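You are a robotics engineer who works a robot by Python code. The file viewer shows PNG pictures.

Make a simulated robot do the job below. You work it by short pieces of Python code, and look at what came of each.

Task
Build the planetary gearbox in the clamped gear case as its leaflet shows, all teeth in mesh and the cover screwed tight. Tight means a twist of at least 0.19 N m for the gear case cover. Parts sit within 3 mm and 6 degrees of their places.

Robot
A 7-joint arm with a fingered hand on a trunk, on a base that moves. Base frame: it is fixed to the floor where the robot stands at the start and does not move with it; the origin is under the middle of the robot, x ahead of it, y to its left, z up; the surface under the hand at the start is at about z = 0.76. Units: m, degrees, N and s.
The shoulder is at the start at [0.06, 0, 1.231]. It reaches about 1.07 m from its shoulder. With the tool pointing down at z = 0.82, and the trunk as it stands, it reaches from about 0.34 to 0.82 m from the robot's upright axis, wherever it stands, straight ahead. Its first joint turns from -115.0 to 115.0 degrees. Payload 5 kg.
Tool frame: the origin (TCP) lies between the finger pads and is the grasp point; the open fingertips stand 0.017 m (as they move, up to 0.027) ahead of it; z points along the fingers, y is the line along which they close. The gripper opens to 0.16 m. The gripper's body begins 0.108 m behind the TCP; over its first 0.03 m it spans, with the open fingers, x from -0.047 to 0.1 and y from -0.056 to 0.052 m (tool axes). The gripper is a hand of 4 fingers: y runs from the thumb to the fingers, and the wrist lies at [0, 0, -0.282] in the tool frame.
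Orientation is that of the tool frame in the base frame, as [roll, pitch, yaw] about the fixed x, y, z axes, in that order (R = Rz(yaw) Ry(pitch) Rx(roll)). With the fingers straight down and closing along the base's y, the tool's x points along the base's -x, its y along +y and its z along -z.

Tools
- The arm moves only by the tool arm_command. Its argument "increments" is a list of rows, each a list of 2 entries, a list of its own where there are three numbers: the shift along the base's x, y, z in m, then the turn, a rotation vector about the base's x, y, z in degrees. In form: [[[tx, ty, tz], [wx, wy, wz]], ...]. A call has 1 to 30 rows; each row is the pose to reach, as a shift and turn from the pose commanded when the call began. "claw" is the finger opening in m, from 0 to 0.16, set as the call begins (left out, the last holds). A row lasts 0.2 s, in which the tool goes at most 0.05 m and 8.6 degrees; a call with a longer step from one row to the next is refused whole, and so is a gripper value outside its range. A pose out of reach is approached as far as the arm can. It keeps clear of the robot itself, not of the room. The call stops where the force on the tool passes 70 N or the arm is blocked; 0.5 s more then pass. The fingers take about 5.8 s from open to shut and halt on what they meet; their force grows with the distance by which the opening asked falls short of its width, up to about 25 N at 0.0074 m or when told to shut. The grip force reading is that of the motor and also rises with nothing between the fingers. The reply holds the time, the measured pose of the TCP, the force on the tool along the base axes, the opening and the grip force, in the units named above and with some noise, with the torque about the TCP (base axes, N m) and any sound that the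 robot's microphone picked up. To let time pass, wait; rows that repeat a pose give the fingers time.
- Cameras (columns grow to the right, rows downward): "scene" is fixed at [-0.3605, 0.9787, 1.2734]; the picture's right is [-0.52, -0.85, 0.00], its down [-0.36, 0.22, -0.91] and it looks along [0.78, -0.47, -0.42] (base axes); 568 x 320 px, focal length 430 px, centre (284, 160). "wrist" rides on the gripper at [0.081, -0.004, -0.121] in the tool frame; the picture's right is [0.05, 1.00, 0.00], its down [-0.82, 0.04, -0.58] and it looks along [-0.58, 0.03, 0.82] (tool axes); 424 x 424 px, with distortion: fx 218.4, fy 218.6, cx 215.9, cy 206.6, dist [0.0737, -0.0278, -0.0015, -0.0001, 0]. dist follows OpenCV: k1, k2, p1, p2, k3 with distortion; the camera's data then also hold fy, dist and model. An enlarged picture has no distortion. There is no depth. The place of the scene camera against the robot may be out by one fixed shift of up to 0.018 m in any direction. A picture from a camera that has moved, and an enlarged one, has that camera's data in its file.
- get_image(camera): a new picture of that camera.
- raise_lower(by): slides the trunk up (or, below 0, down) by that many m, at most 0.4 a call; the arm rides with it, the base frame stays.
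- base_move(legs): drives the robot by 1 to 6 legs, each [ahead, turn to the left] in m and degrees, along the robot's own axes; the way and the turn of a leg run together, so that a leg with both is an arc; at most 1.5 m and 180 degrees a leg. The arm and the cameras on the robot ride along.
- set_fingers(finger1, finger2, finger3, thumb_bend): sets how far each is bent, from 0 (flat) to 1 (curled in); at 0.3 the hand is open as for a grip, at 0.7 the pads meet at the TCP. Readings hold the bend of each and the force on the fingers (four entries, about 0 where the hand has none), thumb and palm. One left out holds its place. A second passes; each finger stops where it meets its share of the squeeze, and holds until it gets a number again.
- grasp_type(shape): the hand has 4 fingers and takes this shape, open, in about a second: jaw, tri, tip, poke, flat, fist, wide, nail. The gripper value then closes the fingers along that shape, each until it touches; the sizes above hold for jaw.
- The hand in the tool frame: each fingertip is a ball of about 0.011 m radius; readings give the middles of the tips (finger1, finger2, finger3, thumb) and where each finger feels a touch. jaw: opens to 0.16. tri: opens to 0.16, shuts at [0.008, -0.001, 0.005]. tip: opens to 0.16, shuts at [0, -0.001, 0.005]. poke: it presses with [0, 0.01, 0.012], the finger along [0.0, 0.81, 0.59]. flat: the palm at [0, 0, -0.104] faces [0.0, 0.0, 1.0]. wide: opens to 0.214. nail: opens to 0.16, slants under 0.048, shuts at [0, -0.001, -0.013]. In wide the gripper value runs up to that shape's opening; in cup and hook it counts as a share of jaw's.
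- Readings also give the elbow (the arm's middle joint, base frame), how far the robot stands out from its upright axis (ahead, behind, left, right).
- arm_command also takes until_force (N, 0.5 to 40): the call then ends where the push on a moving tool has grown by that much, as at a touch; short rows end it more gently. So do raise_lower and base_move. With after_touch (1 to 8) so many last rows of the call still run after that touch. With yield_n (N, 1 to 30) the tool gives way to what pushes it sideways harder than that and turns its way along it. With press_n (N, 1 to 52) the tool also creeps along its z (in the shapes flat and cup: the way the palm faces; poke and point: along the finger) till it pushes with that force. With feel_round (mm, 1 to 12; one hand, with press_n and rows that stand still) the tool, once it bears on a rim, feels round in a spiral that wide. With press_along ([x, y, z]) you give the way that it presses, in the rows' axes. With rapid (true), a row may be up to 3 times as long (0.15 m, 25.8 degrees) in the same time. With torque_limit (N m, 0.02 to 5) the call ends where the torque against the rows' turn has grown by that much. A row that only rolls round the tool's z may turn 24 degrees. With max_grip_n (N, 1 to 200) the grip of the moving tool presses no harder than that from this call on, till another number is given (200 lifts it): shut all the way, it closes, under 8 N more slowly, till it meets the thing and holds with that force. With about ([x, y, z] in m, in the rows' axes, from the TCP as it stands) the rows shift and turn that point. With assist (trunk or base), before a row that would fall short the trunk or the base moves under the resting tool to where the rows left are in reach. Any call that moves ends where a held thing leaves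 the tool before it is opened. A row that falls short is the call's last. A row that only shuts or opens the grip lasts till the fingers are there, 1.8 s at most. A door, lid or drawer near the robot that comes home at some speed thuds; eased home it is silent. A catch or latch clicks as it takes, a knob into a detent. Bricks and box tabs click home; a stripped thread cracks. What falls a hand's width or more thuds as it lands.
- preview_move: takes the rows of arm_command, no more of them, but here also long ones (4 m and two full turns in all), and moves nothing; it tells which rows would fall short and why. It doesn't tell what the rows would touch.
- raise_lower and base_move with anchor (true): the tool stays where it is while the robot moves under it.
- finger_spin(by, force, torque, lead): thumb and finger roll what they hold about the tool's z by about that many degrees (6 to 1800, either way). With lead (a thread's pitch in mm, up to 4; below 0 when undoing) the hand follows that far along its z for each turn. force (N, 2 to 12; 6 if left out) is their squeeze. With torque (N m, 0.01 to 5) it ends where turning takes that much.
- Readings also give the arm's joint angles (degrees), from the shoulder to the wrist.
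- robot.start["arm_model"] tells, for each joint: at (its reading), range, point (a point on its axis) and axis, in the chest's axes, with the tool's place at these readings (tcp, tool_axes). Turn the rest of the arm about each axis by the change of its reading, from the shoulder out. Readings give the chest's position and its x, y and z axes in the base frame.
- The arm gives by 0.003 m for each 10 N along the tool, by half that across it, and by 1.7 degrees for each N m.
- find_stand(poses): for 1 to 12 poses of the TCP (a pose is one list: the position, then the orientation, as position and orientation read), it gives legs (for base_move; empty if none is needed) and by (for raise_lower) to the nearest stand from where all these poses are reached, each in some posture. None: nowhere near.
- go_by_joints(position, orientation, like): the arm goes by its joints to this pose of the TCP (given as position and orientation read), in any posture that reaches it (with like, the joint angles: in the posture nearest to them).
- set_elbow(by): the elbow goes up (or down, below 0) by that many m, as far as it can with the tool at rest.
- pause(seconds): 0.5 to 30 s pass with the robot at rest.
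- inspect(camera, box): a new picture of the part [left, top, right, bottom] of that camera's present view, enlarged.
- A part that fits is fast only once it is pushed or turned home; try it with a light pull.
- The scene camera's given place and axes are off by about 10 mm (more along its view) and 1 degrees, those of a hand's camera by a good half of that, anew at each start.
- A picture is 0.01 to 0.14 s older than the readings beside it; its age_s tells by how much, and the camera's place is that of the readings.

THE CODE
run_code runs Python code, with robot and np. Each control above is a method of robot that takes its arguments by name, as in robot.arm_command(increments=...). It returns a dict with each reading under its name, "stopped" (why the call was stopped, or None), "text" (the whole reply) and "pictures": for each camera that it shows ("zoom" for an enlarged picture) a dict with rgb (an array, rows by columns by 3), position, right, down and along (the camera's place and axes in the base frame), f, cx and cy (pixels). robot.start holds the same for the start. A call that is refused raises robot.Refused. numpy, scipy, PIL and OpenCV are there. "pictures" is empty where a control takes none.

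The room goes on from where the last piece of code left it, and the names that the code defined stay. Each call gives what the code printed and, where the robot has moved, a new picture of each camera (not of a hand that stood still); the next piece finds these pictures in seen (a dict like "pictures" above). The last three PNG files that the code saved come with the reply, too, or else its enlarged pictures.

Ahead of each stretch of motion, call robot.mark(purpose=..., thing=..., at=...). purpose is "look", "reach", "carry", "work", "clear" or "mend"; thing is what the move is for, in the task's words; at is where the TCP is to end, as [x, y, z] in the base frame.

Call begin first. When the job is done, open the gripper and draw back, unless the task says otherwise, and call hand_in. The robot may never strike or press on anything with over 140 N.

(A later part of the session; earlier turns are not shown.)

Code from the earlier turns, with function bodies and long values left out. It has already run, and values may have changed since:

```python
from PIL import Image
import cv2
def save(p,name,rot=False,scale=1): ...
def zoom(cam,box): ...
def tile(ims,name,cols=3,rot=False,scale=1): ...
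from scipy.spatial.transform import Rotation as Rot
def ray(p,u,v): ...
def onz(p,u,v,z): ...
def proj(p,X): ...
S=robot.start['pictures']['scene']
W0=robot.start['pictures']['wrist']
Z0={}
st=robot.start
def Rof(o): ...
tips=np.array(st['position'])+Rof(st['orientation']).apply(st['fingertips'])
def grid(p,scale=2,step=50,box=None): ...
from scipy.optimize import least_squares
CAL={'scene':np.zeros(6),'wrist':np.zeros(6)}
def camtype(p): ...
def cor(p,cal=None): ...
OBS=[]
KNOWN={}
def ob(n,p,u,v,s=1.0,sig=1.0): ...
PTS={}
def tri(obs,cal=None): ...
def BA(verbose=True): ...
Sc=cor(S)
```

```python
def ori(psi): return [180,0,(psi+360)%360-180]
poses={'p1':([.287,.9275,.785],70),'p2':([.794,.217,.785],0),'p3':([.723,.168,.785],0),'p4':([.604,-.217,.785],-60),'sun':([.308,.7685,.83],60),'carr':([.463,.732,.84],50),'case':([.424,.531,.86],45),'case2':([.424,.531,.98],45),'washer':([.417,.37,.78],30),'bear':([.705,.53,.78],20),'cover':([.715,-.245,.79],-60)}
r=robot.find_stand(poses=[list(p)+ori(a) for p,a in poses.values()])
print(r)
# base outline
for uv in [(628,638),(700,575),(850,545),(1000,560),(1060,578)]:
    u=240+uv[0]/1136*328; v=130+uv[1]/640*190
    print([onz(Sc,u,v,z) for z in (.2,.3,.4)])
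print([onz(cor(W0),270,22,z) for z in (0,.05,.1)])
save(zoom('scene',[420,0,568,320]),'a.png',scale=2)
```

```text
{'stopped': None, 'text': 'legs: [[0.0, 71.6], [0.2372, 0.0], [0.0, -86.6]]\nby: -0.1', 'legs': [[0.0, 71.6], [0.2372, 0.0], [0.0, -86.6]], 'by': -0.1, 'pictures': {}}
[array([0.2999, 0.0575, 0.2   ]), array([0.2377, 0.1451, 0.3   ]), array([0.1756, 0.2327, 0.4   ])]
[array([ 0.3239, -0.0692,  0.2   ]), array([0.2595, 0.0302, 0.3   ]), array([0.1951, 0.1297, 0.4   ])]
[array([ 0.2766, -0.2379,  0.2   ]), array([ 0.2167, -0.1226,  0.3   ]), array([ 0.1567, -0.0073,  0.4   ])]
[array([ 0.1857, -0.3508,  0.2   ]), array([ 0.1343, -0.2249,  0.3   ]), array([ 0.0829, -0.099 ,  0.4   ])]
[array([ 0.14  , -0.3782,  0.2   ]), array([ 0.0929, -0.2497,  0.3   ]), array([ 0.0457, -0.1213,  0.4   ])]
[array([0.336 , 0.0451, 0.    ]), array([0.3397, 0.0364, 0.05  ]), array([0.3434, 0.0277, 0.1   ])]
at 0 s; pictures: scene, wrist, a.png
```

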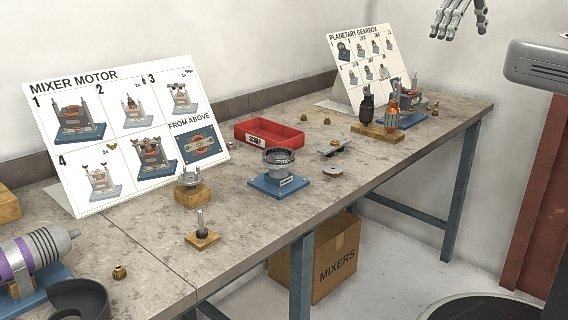

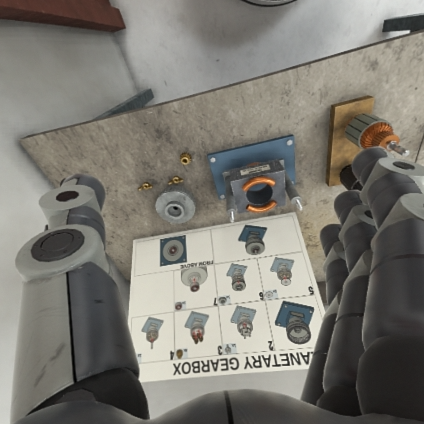

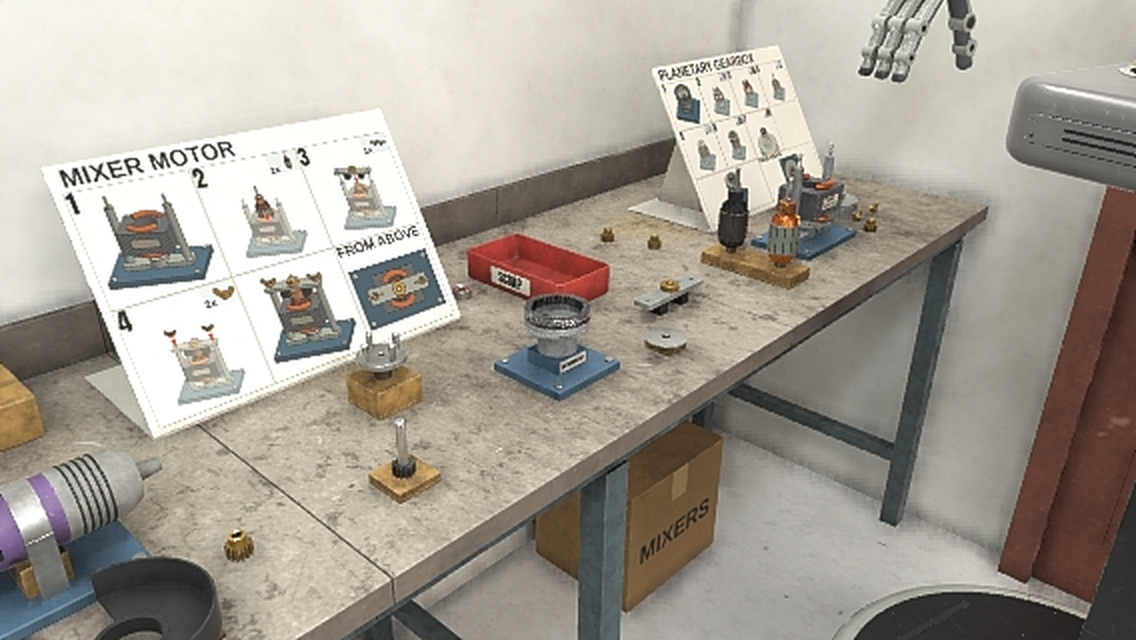

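```python
AM=robot.start['arm_model']
def fk(q):
    R=np.eye(3);t=np.zeros(3);pts=[]
    for i in range(7):
        p=np.array(AM['point'][i]);a=np.array(AM['axis'][i]);a=a/np.linalg.norm(a)
        pts.append(R@p+t)
        Ri=Rot.from_rotvec(a*np.radians(q[i]-AM['at'][i])).as_matrix()
        t=t+R@(p-Ri@p);R=R@Ri
    return R@np.array(AM['tcp'])+t,R@np.array(AM['tool_axes']).T,np.array(pts)
for j4 in (2,10,20,30,40,60):
    q=list(AM['at']);q[3]=j4;P=fk(q)[2];print(j4,np.linalg.norm(P[5]-P[1]))
for h,d in ((57,.185),(55,.2),(53,.21),(52,.22)):
    ax=np.array([0,-.003])+d*np.array([np.cos(np.radians(h)),np.sin(np.radians(h))])
    sh=np.r_[ax+.06*np.array([np.cos(np.radians(h)),np.sin(np.radians(h))]),1.131]
    print(h,d,ax,'leg',np.linalg.norm(ax-[.30,.50]),{k:round(float(np.linalg.norm(np.array(p)+[0,0,.282]-sh)),3) for k,(p,a) in poses.items()})
```

```text
2 0.7812278638241029
10 0.7839000933701253
20 0.7818703799689557
30 0.7738905400913356
40 0.7600213170516885
60 0.7150810521528157
57 0.185 [0.1008 0.1522] leg 0.40086667074353927 {'p1': 0.744, 'p2': 0.664, 'p3': 0.594, 'p4': 0.634, 'sun': 0.593, 'carr': 0.624, 'case': 0.439, 'case2': 0.458, 'washer': 0.337, 'bear': 0.662, 'cover': 0.736}
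55 0.2 [0.1147 0.1608] leg 0.38647954192548056 {'p1': 0.733, 'p2': 0.648, 'p3': 0.579, 'p4': 0.627, 'sun': 0.581, 'carr': 0.609, 'case': 0.423, 'case2': 0.442, 'washer': 0.32, 'bear': 0.645, 'cover': 0.728}
53 0.21 [0.1264 0.1647] leg 0.3775719391457088 {'p1': 0.728, 'p2': 0.635, 'p3': 0.566, 'p4': 0.619, 'sun': 0.575, 'carr': 0.6, 'case': 0.412, 'case2': 0.432, 'washer': 0.307, 'bear': 0.632, 'cover': 0.72}
52 0.22 [0.1354 0.1704] leg 0.3684279376876479 {'p1': 0.722, 'p2': 0.625, 'p3': 0.557, 'p4': 0.616, 'sun': 0.568, 'carr': 0.591, 'case': 0.402, 'case2': 0.423, 'washer': 0.296, 'bear': 0.621, 'cover': 0.716}
at 0 s; pictures: none, as the robot has not moved
```

```python
robot.mark(purpose='reach',thing='planet carrier',at=[0.463,0.732,0.84])
r=robot.base_move(legs=[[0,56],[0.195,0]])
print(r['text']); last=r
```

```text
t: 3.9
position: [0.5176, 0.499, 1.0658]
orientation: [180.0, -0.4, -123.6]
ft_force: [0.1, 0.4, -0.9]
moment: [-0.09, 0.02, -0.03]
grip_width: 0.1601
finger_force: 0.1
shape: jaw
bend: [0.3, 0.3, 0.3, 0.3]
finger forces: [0.0, 0.1, 0.0, 0.1, 0.1, 0.1]
fingertips: [[0.0308, 0.0898, 0.0048], [0.0003, 0.0897, 0.0063], [-0.0301, 0.09, 0.0066], [0.0, -0.0916, 0.0039]]
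joint angles: [-0.8, 19.2, -23.1, 114.9, -4.9, 55.9, -132.7]
elbow: [0.2415, 0.3397, 1.583]
trunk travel left (down, up): [-0.84, 0.15]
robot x, y, heading: [0.1094, 0.1622, 56.8]
stands out: [0.575, 0.302, 0.345, 0.345]
chest position: [0.1105, 0.1648, 1.231]
chest axes: [[0.5531, 0.8331, -0.0023], [-0.8331, 0.5531, 0.0], [0.0013, 0.002, 1.0]]
at 4 s; pictures: scene, wrist
```

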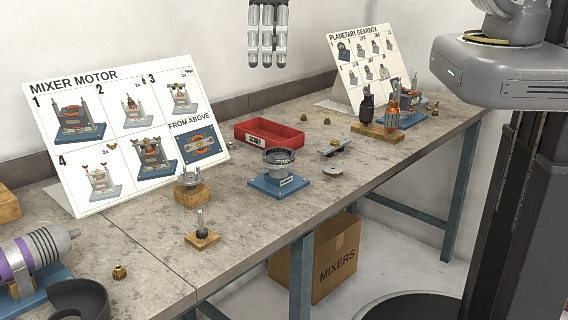

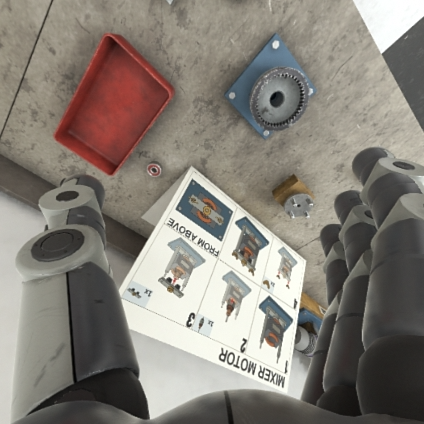

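```python
Z1={}
def zc(cam,u,v,h=None):
    if cam=='wrist':
        h=h or 35; u=np.clip(u,h,424-h); v=np.clip(v,h,424-h); return zoom(cam,[round(u)-h,round(v)-h,round(u)+h,round(v)+h])
    h=h or 47; k=int(round(h*320/568)); u=np.clip(u,h,568-h); v=np.clip(v,k,320-k)
    return zoom(cam,[round(u)-h,round(v)-k,round(u)+h,round(v)+k])
Z1['case']=zc('wrist',278,98,38); Z1['caseb']=zc('wrist',272,88,55); Z1['carr']=zc('wrist',296,200); Z1['bear']=zc('wrist',165,170)
for k in Z1: print(Z1[k]['position'],Z1[k]['along'],Z1[k]['right'])
r=robot.get_image(camera='wrist'); print(r.keys(), r['text'])
Z1['hand']=zc('scene',268,48)
tile([Z1[k] for k in ('case','caseb','carr','bear')],'a.png',cols=2,scale=2)
save(Z1['hand'],'b.png',scale=2)
```

```text
[0.4791 0.4296 1.1882] [ 0.2929  0.4933 -0.8191] [-0.8598  0.5105  0.0001]
[0.4791 0.4296 1.1882] [ 0.2929  0.4933 -0.8191] [-0.8598  0.5105  0.0001]
[0.4791 0.4296 1.1882] [ 0.2929  0.4933 -0.8191] [-0.8598  0.5105  0.0001]
[0.4791 0.4296 1.1882] [ 0.2929  0.4933 -0.8191] [-0.8598  0.5105  0.0001]
dict_keys(['stopped', 'text', 'taken', 'pictures']) taken
at 4 s; pictures: a.png, b.png
```

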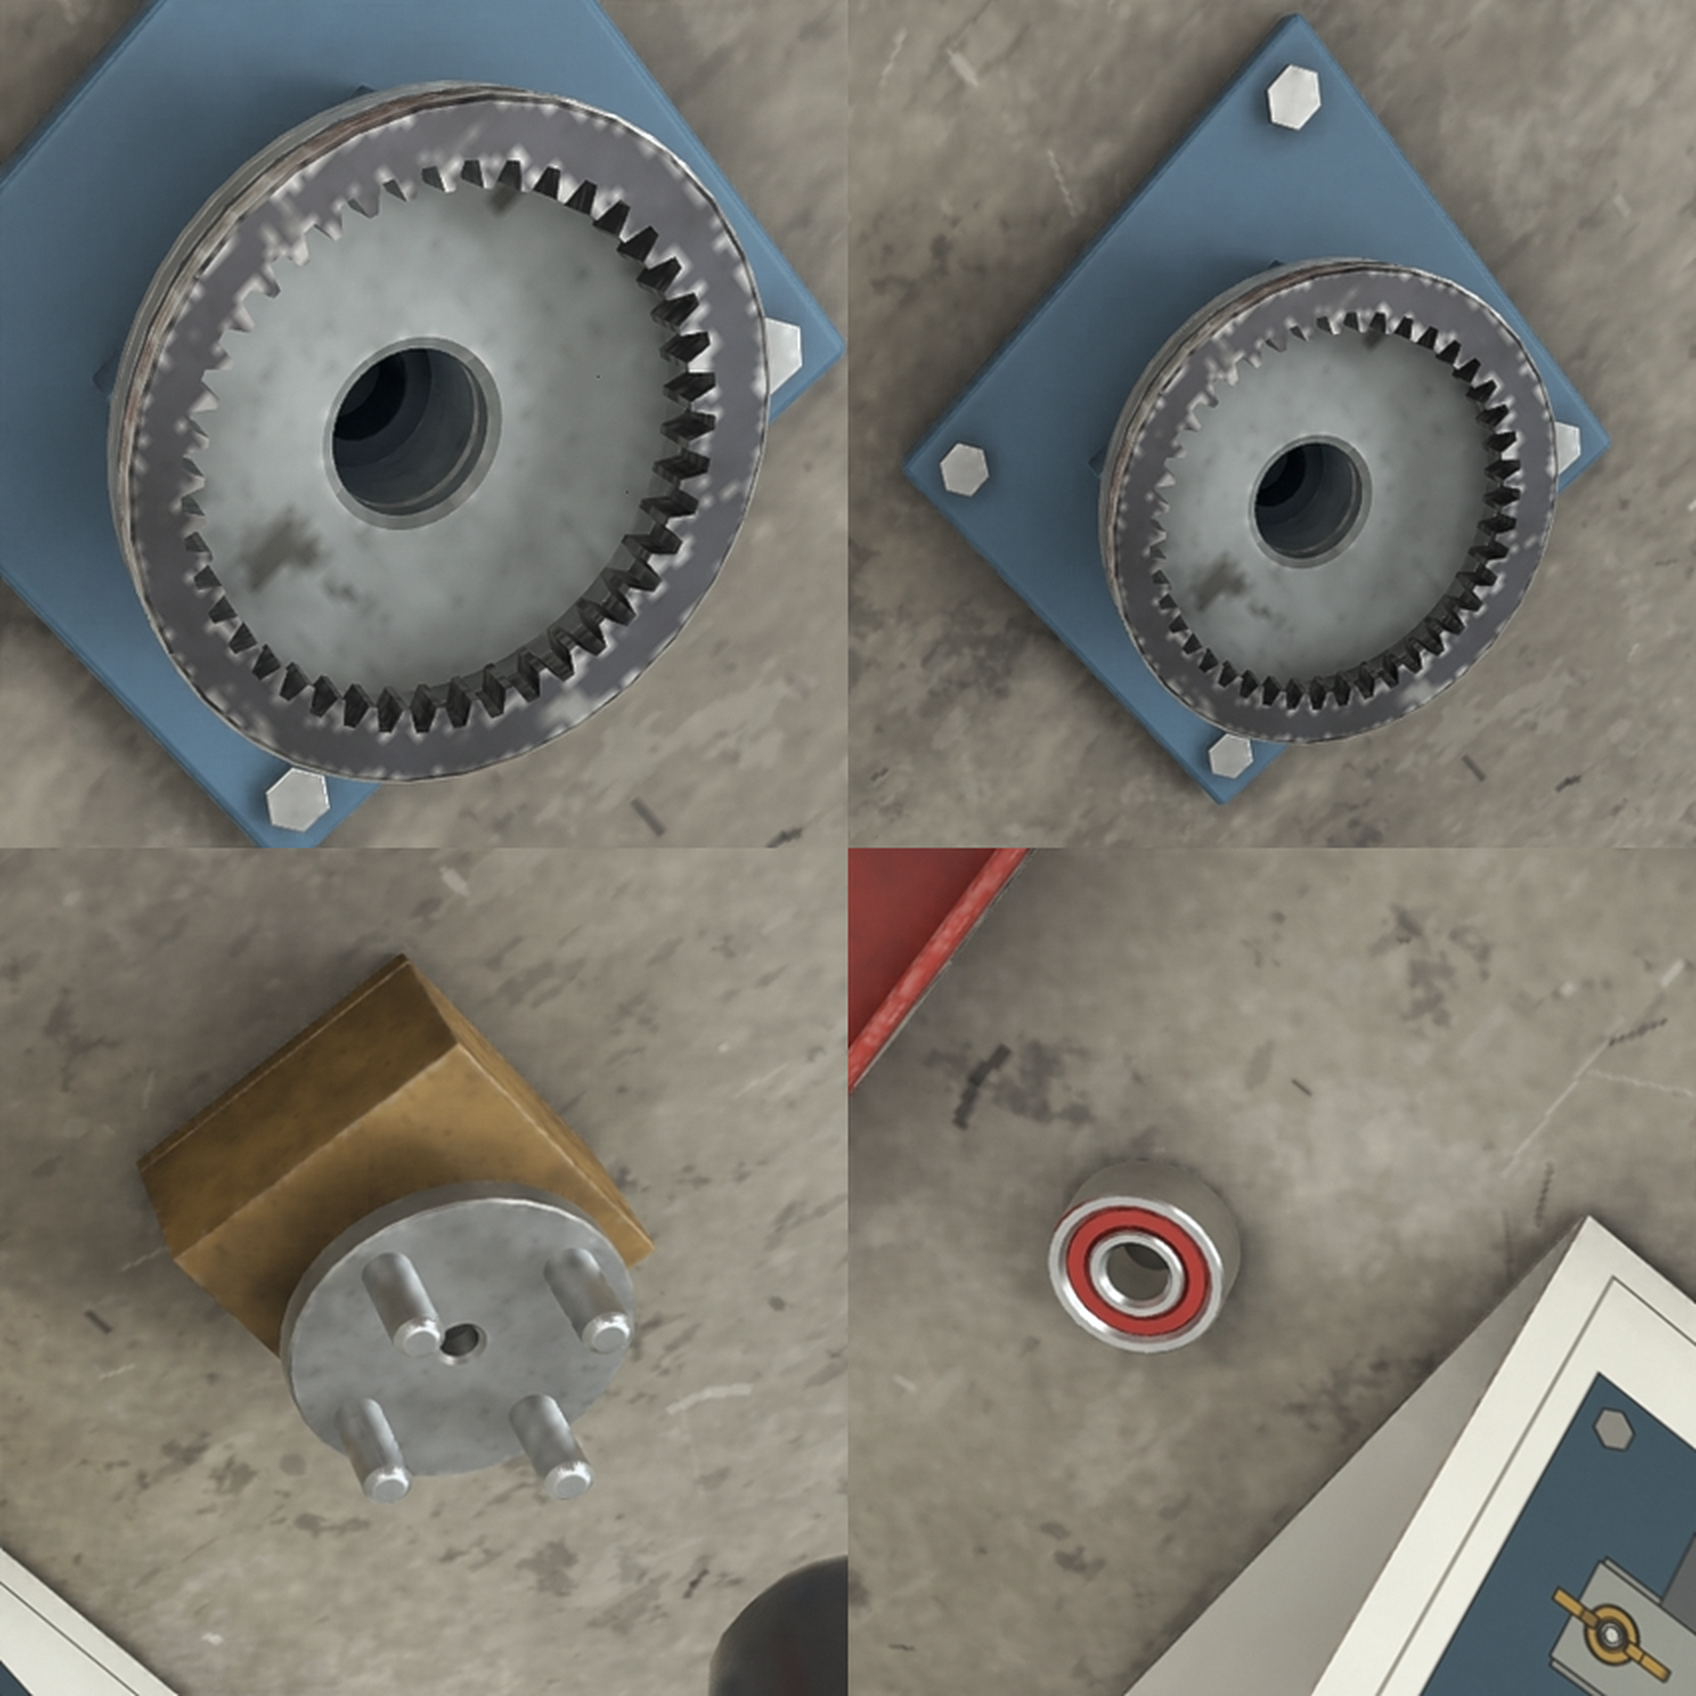

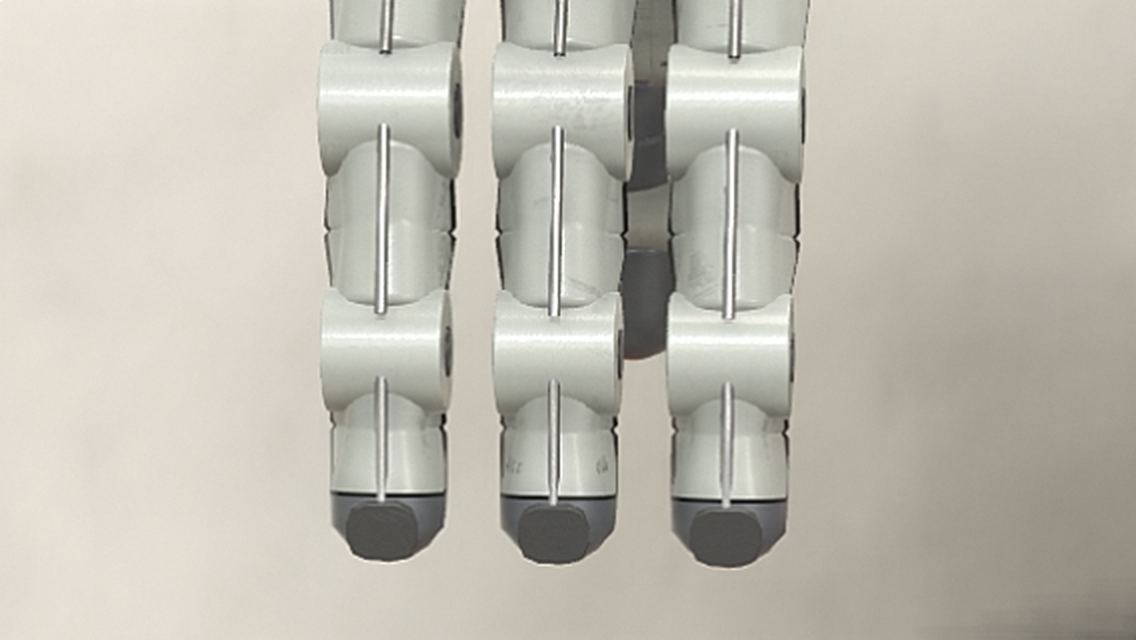

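```python
Z0['bear']=zc('scene',235,150)
ob('cbL',Z0['case'],203,326,1.5); ob('cbL',Z1['case'],298,800,2)
ob('cbR',Z0['case'],667,322,1.5); ob('cbR',Z1['caseb'],1294-848,97,2)
ob('cbN',Z0['case'],443,440,1.5); ob('cbF',Z1['caseb'],964-848,470,2)
for n,a,b in (('pinFL',(1205,74),(389,1488)),('pinFR',(1324,73),(421,1341)),('pinNL',(1184,128),(571,1486)),('pinNR',(1307,127),(609,1337)),('chole',(1261,170),(462,1343))):
    ob(n,Z0['carr'],a[0]-852,a[1],1.5); ob(n,Z1['carr'],b[0],b[1]-848,2)
BA()
save(Z0['bear'],'a.png',scale=2)
```

```text
scene [-0.0103  0.0054 -0.0042 -0.0151 -0.0008 -0.013 ] [0.0068 0.0083 0.0096 0.0073 0.006  0.006 ]
wrist [-0.     -0.0009 -0.0008  0.0006 -0.0091 -0.0037] [0.0038 0.0028 0.0022 0.0076 0.0066 0.0067] cost 4.714517234562746
cbL [0.4653 0.5791 0.7774] [0.0042 0.0026 0.0053] maxres 0.1
cbR [0.4041 0.4681 0.7777] [0.0037 0.0025 0.005 ] maxres 0.0
chole [0.4682 0.7301 0.8224] [0.0045 0.0038 0.0052] maxres 0.5
corner [ 0.5909 -0.5358  0.7602] [0.005  0.0076 0.0031] maxres 0.2
mb1 [ 0.6005 -0.1614  0.7767] [0.0038 0.0039 0.0028] maxres 0.4
p4 [ 0.6031 -0.2167  0.7824] [0.0038 0.0042 0.0027] maxres 0.6
pinFL [0.4885 0.7359 0.8419] [0.0046 0.0039 0.005 ] maxres 0.1
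pinFR [0.4741 0.71   0.8421] [0.0044 0.0036 0.0049] maxres 0.1
pinNL [0.4627 0.7502 0.842 ] [0.0045 0.004  0.005 ] maxres 0.3
pinNR [0.4484 0.7242 0.842 ] [0.0044 0.0037 0.0049] maxres 0.4
post1 [ 0.6375 -0.1266  0.9224] [0.0034 0.0035 0.0021] maxres 0.1
post2 [ 0.6087 -0.0277  0.9223] [0.0035 0.003  0.0021] maxres 0.1
tip0 [ 0.4766 -0.0659  1.061 ] [0.0009 0.0009 0.0008] maxres 0.2
tip1 [ 0.5068 -0.066   1.061 ] [0.0009 0.0009 0.0008] maxres 0.3
tip2 [ 0.5373 -0.0665  1.0604] [0.0009 0.0009 0.0008] maxres 0.6
tip3 [ 0.5067 -0.2473  1.0629] [0.0009 0.0009 0.0008] maxres 1.1
at 4 s; pictures: a.png
```

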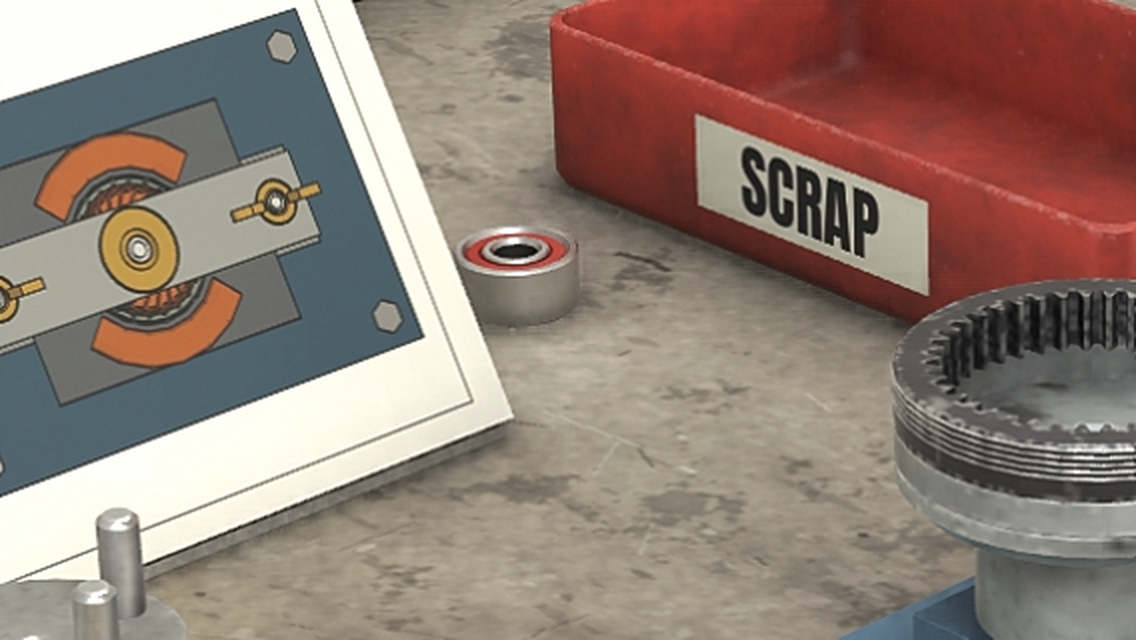

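```python
ob('bear',Z0['bear'],515,249,2); ob('bear',Z1['bear'],1137-848,1274-848,2)
ob('lc',Z0['bear'],513,417,2); ob('lc',Z1['bear'],1589-848,1215-848,2)
BA(False)
def circ(c,r,n=72):
    a=np.linspace(0,2*np.pi,n,endpoint=False); return np.array(c)+r*np.stack([np.cos(a),np.sin(a),0*a],1)
def over(p,sets,scale=2,box=None,col=None):
    im=grid(p,scale,box=box).copy(); q=cor(p); o=np.array(box[:2]) if box is not None else 0
    cols=[(255,0,0),(0,255,0),(0,255,255),(255,0,255),(255,255,0),(0,100,255)]
    for k,X in enumerate(sets):
        for u,v in (proj(q,X)-o)*scale-.5:
            if abs(u)<1e4 and abs(v)<1e4: cv2.circle(im,(int(round(u*16)),int(round(v*16))),18,cols[k%6],-1,cv2.LINE_AA,4)
    return im
def fitc(p,uv,z,s=1):
    P=np.array([onz(cor(p),u/s,v/s,z) for u,v in uv])[:,:2]
    m=P.mean(0);Q=P-m
    x=np.linalg.lstsq(np.c_[2*Q,np.ones(len(Q))],(Q**2).sum(1),rcond=None)[0]
    r=np.sqrt(x[2]+x[0]**2+x[1]**2)
    return np.r_[x[:2]+m,z],r,np.std(np.linalg.norm(Q-x[:2],axis=1))
def zat(p,u,v,xy,s=1):
    o,d=ray(cor(p),u/s,v/s); t=(np.array(xy[:2])-o[:2])@d[:2]/(d[:2]@d[:2]); return o+t*d
for z in (.84,.845,.85,.855):
    print(fitc(Z0['case'],[(288,92),(437,32),(587,92),(437,157),(330,49),(545,49)],z,1.5),fitc(Z1['case'],[(768,390),(490,97),(132,480),(410,779),(665,665),(235,225)],z,2))
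for z in (.82,.825,.83): print(fitc(Z1['case'],[(323,445),(425,337),(501,422),(400,529)],z,2),fitc(Z1['case'],[(332,440),(420,349),(486,420),(400,515)],z-.0015,2))
cc=np.mean([PTS[k] for k in ('pinFL','pinFR','pinNL','pinNR')],0);print(cc,PTS['chole'],PTS['bear'])
print('disc',fitc(Z1['carr'],[(288,1365-848),(470,1201-848),(637,1330-848),(450,1474-848)],PTS['chole'][2],2))
b=tri([(Z0['carr'],(1438-852)/1.5,265/1.5),(Z1['carr'],179/2,(1260-848)/2)]);b2=tri([(Z0['carr'],(1445-852)/1.5,377/1.5),(Z1['carr'],137/2,(1164-848)/2)]);print('block',b,b2)
print('shaft',zat(Z0['carr'],1229-852,260,cc,1.5)-zat(Z0['carr'],1311-852,256,cc,1.5))
```

```text
scene [-0.0109  0.0036 -0.0029 -0.0166  0.0004 -0.0139] [0.0067 0.0074 0.0092 0.0066 0.0055 0.0058]
wrist [-0.0002 -0.0011 -0.0014  0.0007 -0.0098 -0.0054] [0.0038 0.0028 0.0019 0.0076 0.0065 0.0056] cost 4.833831742373914
(array([0.4487, 0.5143, 0.84  ]), np.float64(0.040509237151181134), np.float64(0.0004313753503205735)) (array([0.4337, 0.5256, 0.84  ]), np.float64(0.040542898473883954), np.float64(0.0004816390191023579))
(array([0.4393, 0.5199, 0.845 ]), np.float64(0.04003963482066312), np.float64(0.00042637464223309237)) (array([0.4344, 0.5242, 0.845 ]), np.float64(0.0399615943589044), np.float64(0.000474733278410937))
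(array([0.43  , 0.5254, 0.85  ]), np.float64(0.03957003249014516), np.float64(0.00042137393414566306)) (array([0.435 , 0.5228, 0.85  ]), np.float64(0.03938029024392486), np.float64(0.00046782753771951137))
(array([0.4206, 0.5309, 0.855 ]), np.float64(0.03910043015962717), np.float64(0.00041637322605821684)) (array([0.4357, 0.5214, 0.855 ]), np.float64(0.03879898612894534), np.float64(0.00046092179702811743))
(array([0.434 , 0.5252, 0.82  ]), np.float64(0.011892898855737273), np.float64(1.8438081277730046e-06)) (array([0.4341, 0.5252, 0.8185]), np.float64(0.010327013810993758), np.float64(7.0095213619756755e-06))
(array([0.4346, 0.5238, 0.825 ]), np.float64(0.011731627685905074), np.float64(1.818805552911751e-06)) (array([0.4347, 0.5239, 0.8235]), np.float64(0.01018754387398988), np.float64(6.91485532195544e-06))
(array([0.4352, 0.5225, 0.83  ]), np.float64(0.01157035651607288), np.float64(1.7938029780715939e-06)) (array([0.4353, 0.5225, 0.8285]), np.float64(0.010048073936986), np.float64(6.820189281933152e-06))
[0.4684 0.7292 0.8421] [0.4683 0.7292 0.8225] [0.6941 0.5316 0.7746]
disc (array([0.4682, 0.7288, 0.8225]), np.float64(0.028221008193054814), np.float64(0.0002623991859428347))
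block [0.4927 0.694  0.7863] [0.4933 0.6947 0.7516]
shaft [0.0061 0.0193 0.0012]
at 4 s; pictures: none, as the robot has not moved
```

```python
Rt0=np.array(AM['tool_axes']).T
R_tc=Rot.from_matrix(Rt0.T@np.stack([W0['right'],W0['down'],W0['along']],1)).as_matrix()
t_tc=np.array([.081,-.0042,-.1207])
def toolpose(p):
    R=Rot.from_matrix(np.stack([p['right'],p['down'],p['along']],1)).as_matrix()@R_tc.T
    return p['position']-R@t_tc,Rot.from_matrix(R)
def now():
    return toolpose(robot.get_image(camera='wrist')['pictures']['wrist'])
def Rpsi(psi): return Rof([180,0,180+psi])
def psiof(R):
    x=-R.as_matrix()[:,0]; return np.degrees(np.arctan2(x[1],x[0]))
LOG=[]
def show(r,full=False):
    global last
    last=r; LOG.append({k:v for k,v in r.items() if k!='pictures'})
    if full: print(r['text']); return
    print('t',r.get('t'),'stop:',r['stopped'],'pos',r['position'],r['orientation'],'F',r['ft_force'],'M',r['moment'],'w',r['grip_width'],'gf',r['finger_force'],r['finger forces'])
    ex={k:v for k,v in r.items() if k not in robot.start}
    if ex: print('   ',ex)
def path(P0,R0,wps,R1,v=.04,w=7.,nmin=2,smooth=.03,rs=(0,1),dpsi=None):
    pts=[np.array(P0)]+[np.array(x,float) for x in wps]
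    # round the corners
    dense=[pts[0]]
    for i in range(1,len(pts)-1):
        a,b,c=pts[i-1:i+2]; la,lc=np.linalg.norm(b-a),np.linalg.norm(c-b)
        s=min(smooth,la/2,lc/2); A=b+(a-b)*s/la; C=b+(c-b)*s/lc
        for t in np.linspace(0,1,9): dense.append((1-t)**2*A+2*t*(1-t)*b+t*t*C)
    dense.append(pts[-1]); dense=np.array(dense)
    L=np.r_[0,np.cumsum(np.linalg.norm(np.diff(dense,axis=0),axis=1))]+np.arange(len(dense))*1e-9
    rv=(R1*R0.inv()).as_rotvec(degrees=True)
    for n in range(nmin,200):
        t=np.linspace(0,1,n+1); a=min(.5,2.5/n)
        s=np.where(t<a,t*t/(2*a),np.where(t>1-a,1-a-(1-t)**2/(2*a),t-a/2))/(1-a)
        P=np.stack([np.interp(s*L[-1],L,dense[:,k]) for k in range(3)],1)-pts[0]
        W=np.outer(np.clip((s-rs[0])/(rs[1]-rs[0]),0,1),rv)
        if np.linalg.norm(np.diff(P,axis=0),axis=1).max()<=v and np.linalg.norm(np.diff(W,axis=0),axis=1).max()<=w: break
    return [[P[i].tolist(),W[i].tolist()] for i in range(1,n+1)]
def go(wps,psi=None,v=.04,w=7.,hold=0,nmin=2,rs=(0,1),R1=None,smooth=.03,prev=False,**kw):
    P0,R0=now()
    if np.ndim(wps)==1: wps=[wps]
    if R1 is None: R1=R0 if psi is None else Rpsi(psi)
    rows=path(P0,R0,wps,R1,v,w,nmin,smooth,rs); rows+= [rows[-1]]*hold
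    if prev: print(len(rows),robot.preview_move(increments=rows[:30])['text']); return
    assert len(rows)<=30,len(rows)
    r=robot.arm_command(increments=rows,**kw); show(r)
    P,R=now(); print('   cam-tcp',P,'err mm',(P-wps[-1])*1e3,'rot err',(R*R1.inv()).as_rotvec(degrees=True),'q',r['joint angles'])
    return r
print(now()[0],now()[1].as_euler('xyz',degrees=True))
go([[cc[0],cc[1],.93],[cc[0],cc[1],.885]],16,prev=True)
show(robot.grasp_type(shape='tip'),True)
r=go([[cc[0],cc[1],.94],[cc[0],cc[1],.885]],16,claw=.07,v=.03)
print(r['fingertips'])
```

```text
[0.5204 0.4988 1.0672] [-179.9313   -0.2323 -123.7422]
11 every row is in reach
fingertips at the last pose, as now bent (base frame): [[0.411, 0.806, 0.879], [0.44, 0.814, 0.879], [0.469, 0.822, 0.879], [0.491, 0.639, 0.881]]
t: 4.8
position: [0.5182, 0.4961, 1.0667]
orientation: [179.9, 0.0, -123.7]
ft_force: [0.7, 1.0, -0.1]
moment: [0.03, 0.0, -0.03]
grip_width: 0.1601
finger_force: 0.0
shape: tip
bend: [0.02, 0.3, 0.02, 0.27]
finger forces: [0.0, 0.1, 0.1, 0.0, 0.1, 0.0]
fingertips: [[0.0309, 0.1228, -0.0129], [0.0003, 0.0897, 0.0063], [-0.0304, 0.1233, -0.0127], [0.0001, -0.0934, 0.0044]]
joint angles: [-0.7, 19.1, -23.1, 115.0, -4.8, 55.7, -132.8]
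elbow: [0.2418, 0.341, 1.5837]
trunk travel left (down, up): [-0.84, 0.15]
robot x, y, heading: [0.1092, 0.162, 56.8]
stands out: [0.571, 0.302, 0.345, 0.345]
chest position: [0.1086, 0.1631, 1.231]
chest axes: [[0.5532, 0.8331, 0.0], [-0.8331, 0.5532, 0.0], [0.0, 0.0, 1.0]]
t 8.0 stop: None pos [0.4685, 0.7307, 0.8838] [-179.7, -0.3, -164.0] F [-0.1, -0.7, 0.0] M [0.02, 0.01, -0.01] w 0.0702 gf 0.0 [0.0, 0.0, 0.1, 0.0, 0.0, 0.1]
    {"joints allow a turn about the tool's z of": [300.0, -130.0]}
   cam-tcp [0.4681 0.7309 0.8849] err mm [-0.3003  1.6507 -0.0778] rot err [-0.5028  0.1127  0.0718] q [-17.0, 54.3, -22.7, 87.6, 13.3, 51.2, -79.9]
[[0.0291, 0.1223, -0.0128], [-0.0006, 0.0448, 0.0058], [-0.0301, 0.1221, -0.0134], [-0.0007, -0.0477, 0.0041]]
at 8 s; pictures: scene, wrist
```

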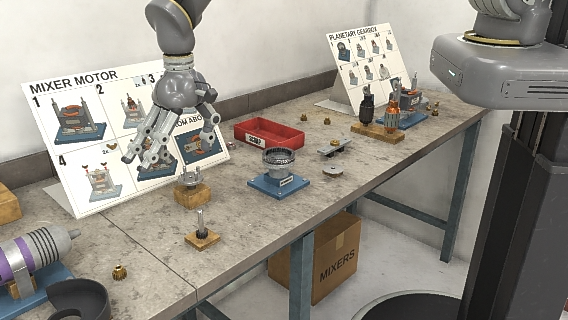

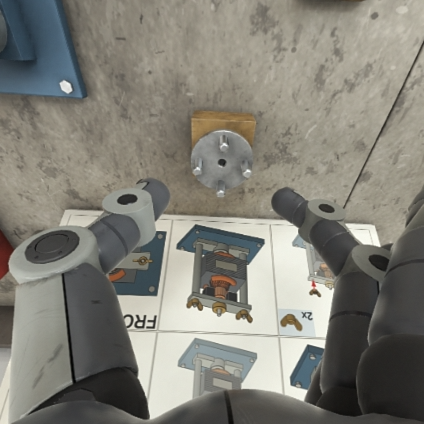

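```python
print(toolpose(Z1['case'])[0], toolpose(seen['wrist'])[0], now()[0])
Z2={}
Z2['carr']=zc('wrist',222,163,38); Z2['f']=zc('wrist',290,203); Z2['t']=zc('wrist',150,200); Z2['bolt']=zc('wrist',66,86)
Z2['sh']=zoom('scene',[115,105,245,205])
Z2['sh2']=zc('scene',185,152)
print([toolpose(Z2[k])[0] for k in ('carr','f','t','bolt')])
tile([Z2[k] for k in ('carr','bolt','t','f')],'a.png',cols=2,scale=2)
tile([Z2['sh'],Z2['sh2']],'b.png',cols=1,scale=2)
```

```text
[0.5204 0.4988 1.0672] [0.4681 0.7309 0.8849] [0.4681 0.7309 0.8849]
[array([0.4681, 0.7309, 0.8849]), array([0.4681, 0.7309, 0.8849]), array([0.4681, 0.7309, 0.8849]), array([0.4681, 0.7309, 0.8849])]
at 8 s; pictures: a.png, b.png
```

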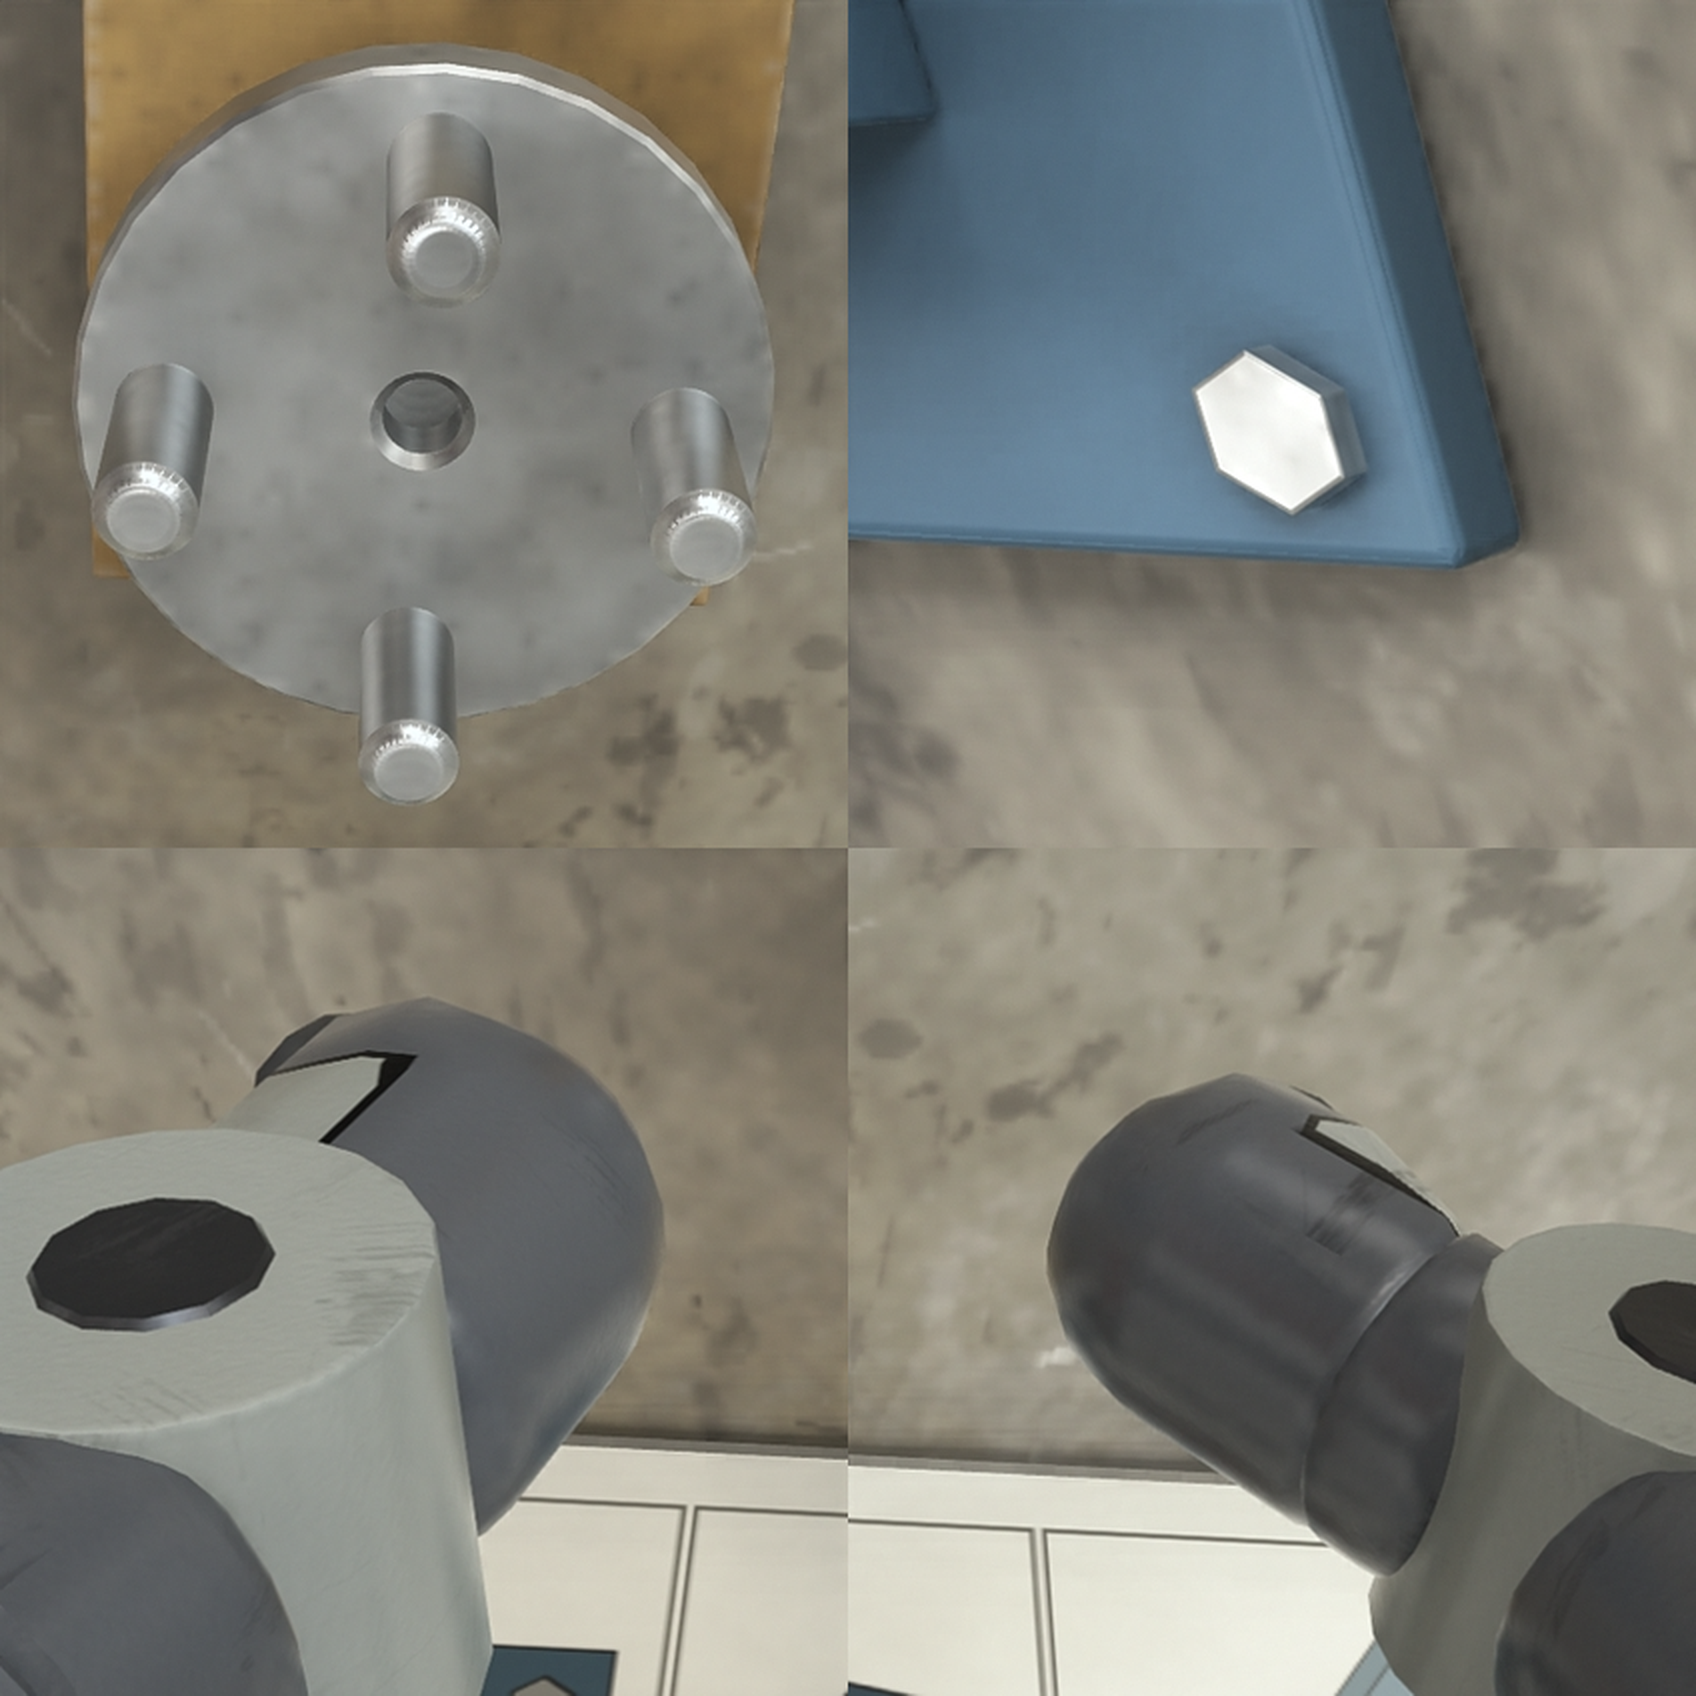

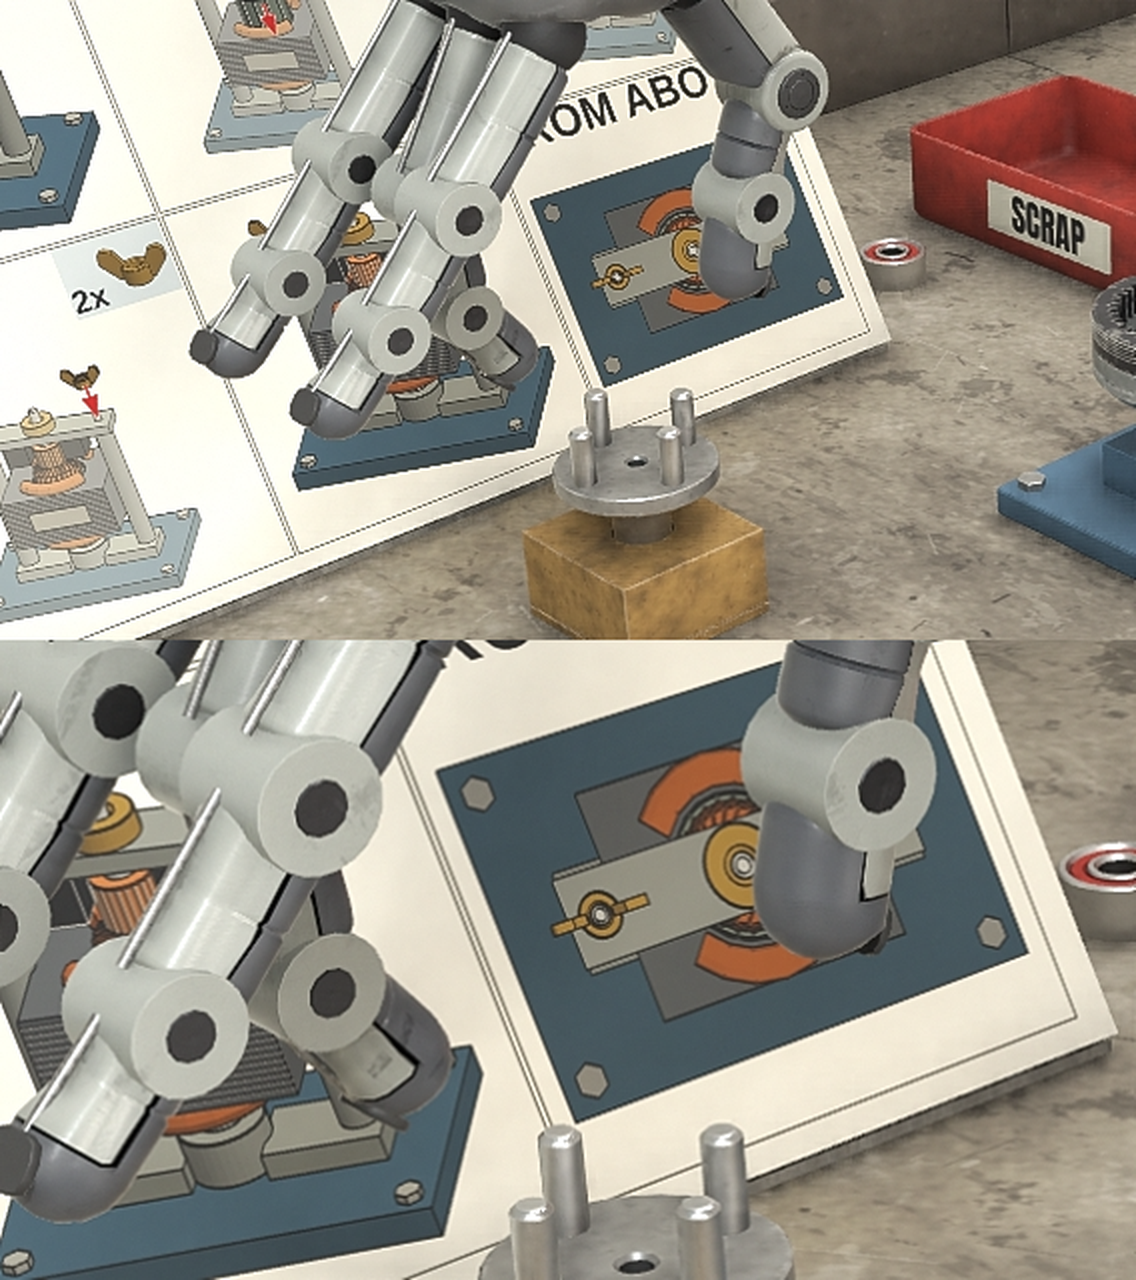

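```python
for n,(u,v) in dict(pinNR=(444,260),pinFR=(141,519),pinNL=(705,545),pinFL=(409,772),chole=(422,420)).items(): ob(n,Z2['carr'],u,v,2)
ob('cbL',Z2['bolt'],1269-848,433,2)
P,R=toolpose(Z2['t'])
KNOWN['th2']=(P+R.apply([0,-.0477,.0041]),np.array([.0004,.0005,.0005]));KNOWN['fi2']=(P+R.apply([0,.045,.006]),np.array([.0004,.0005,.0005]));KNOWN['f12']=(P+R.apply([.03,.1225,-.0129]),np.array([.0005]*3))
ob('th2',Z2['t'],450,1210-848,2,4);ob('fi2',Z2['f'],1228-848,1255-848,2,4)
ob('th2',Z2['sh2'],820,895-640,2,2);ob('fi2',Z2['sh2'],390,1060-640,2,2);ob('f12',Z2['sh2'],80,1160-640,2,2)
BA()
```

```text
scene [-0.0047  0.0029 -0.011  -0.0183 -0.0057 -0.0148] [0.0019 0.0037 0.0019 0.0036 0.0016 0.0023]
wrist [-0.0043 -0.0008 -0.0026 -0.001  -0.0002 -0.0077] [0.0005 0.0005 0.0007 0.0021 0.0012 0.0022] cost 11.755940830698057
bear [0.696  0.5333 0.7726] [0.0007 0.0006 0.0015] maxres 0.3
cbL [0.4659 0.5788 0.7759] [0.0006 0.0005 0.0006] maxres 0.9
cbR [0.4048 0.4665 0.7757] [0.0007 0.0006 0.0007] maxres 0.1
chole [0.4673 0.7312 0.8215] [0.0005 0.0004 0.0007] maxres 0.6
corner [ 0.5948 -0.5387  0.7576] [0.0018 0.0018 0.0015] maxres 0.7
f12 [0.4054 0.8399 0.8971] [0.0005 0.0004 0.0004] maxres 1.1
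fi2 [0.4559 0.7744 0.8786] [0.0004 0.0004 0.0004] maxres 1.1
lc [0.6256 0.5659 0.7646] [0.0006 0.0006 0.0012] maxres 0.3
mb1 [ 0.6017 -0.1621  0.7751] [0.0009 0.0005 0.001 ] maxres 0.3
p4 [ 0.6048 -0.2179  0.7806] [0.001  0.0006 0.001 ] maxres 0.7
pinFL [0.4879 0.7375 0.8411] [0.0005 0.0004 0.0007] maxres 0.7
pinFR [0.4737 0.7109 0.8413] [0.0005 0.0004 0.0007] maxres 0.4
pinNL [0.4615 0.7516 0.8413] [0.0005 0.0004 0.0007] maxres 0.8
pinNR [0.4474 0.7252 0.8413] [0.0005 0.0004 0.0007] maxres 0.5
post1 [ 0.6392 -0.1273  0.9213] [0.0007 0.0006 0.0009] maxres 0.1
post2 [ 0.6092 -0.0276  0.9217] [0.0007 0.0006 0.0009] maxres 0.1
th2 [0.4812 0.6852 0.881 ] [0.0004 0.0004 0.0004] maxres 0.6
tip0 [ 0.4765 -0.066   1.0612] [0.0009 0.0009 0.0008] maxres 0.4
tip1 [ 0.5068 -0.066   1.0611] [0.0009 0.0009 0.0008] maxres 0.4
tip2 [ 0.5373 -0.0665  1.0605] [0.0009 0.0009 0.0008] maxres 0.7
tip3 [ 0.5069 -0.2472  1.0629] [0.0009 0.0009 0.0008] maxres 1.1
at 8 s; pictures: none, as the robot has not moved
```

```python
cc=np.mean([PTS[k] for k in ('pinFL','pinFR','pinNL','pinNR')],0)
r=go([cc[0],cc[1],.8415],16.7,claw=.06,v=.015)
print(r['fingertips'])
a=zc('wrist',220,195,70); b=zc('scene',190,178)
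save(a,'a.png',scale=2);save(b,'b.png',scale=2)
```

```text
t 9.7 stop: None pos [0.4688, 0.7299, 0.8414] [179.5, 0.0, -163.6] F [-0.5, 0.2, 0.1] M [-0.04, 0.0, 0.01] w 0.0599 gf 0.1 [0.0, 0.1, 0.1, 0.1, 0.0, 0.0]
    {"joints allow a turn about the tool's z of": [300.0, -140.0]}
   cam-tcp [0.4688 0.7294 0.8424] err mm [ 1.1481 -1.9     0.9048] rot err [ 0.4364  0.0041 -0.2362] q [-15.2, 58.1, -20.1, 87.2, 16.0, 45.9, -80.1]
[[0.03, 0.1223, -0.0118], [0.0001, 0.0395, 0.0064], [-0.0295, 0.1251, -0.0157], [0.0008, -0.042, 0.004]]
at 10 s; pictures: scene, wrist, a.png, b.png
```

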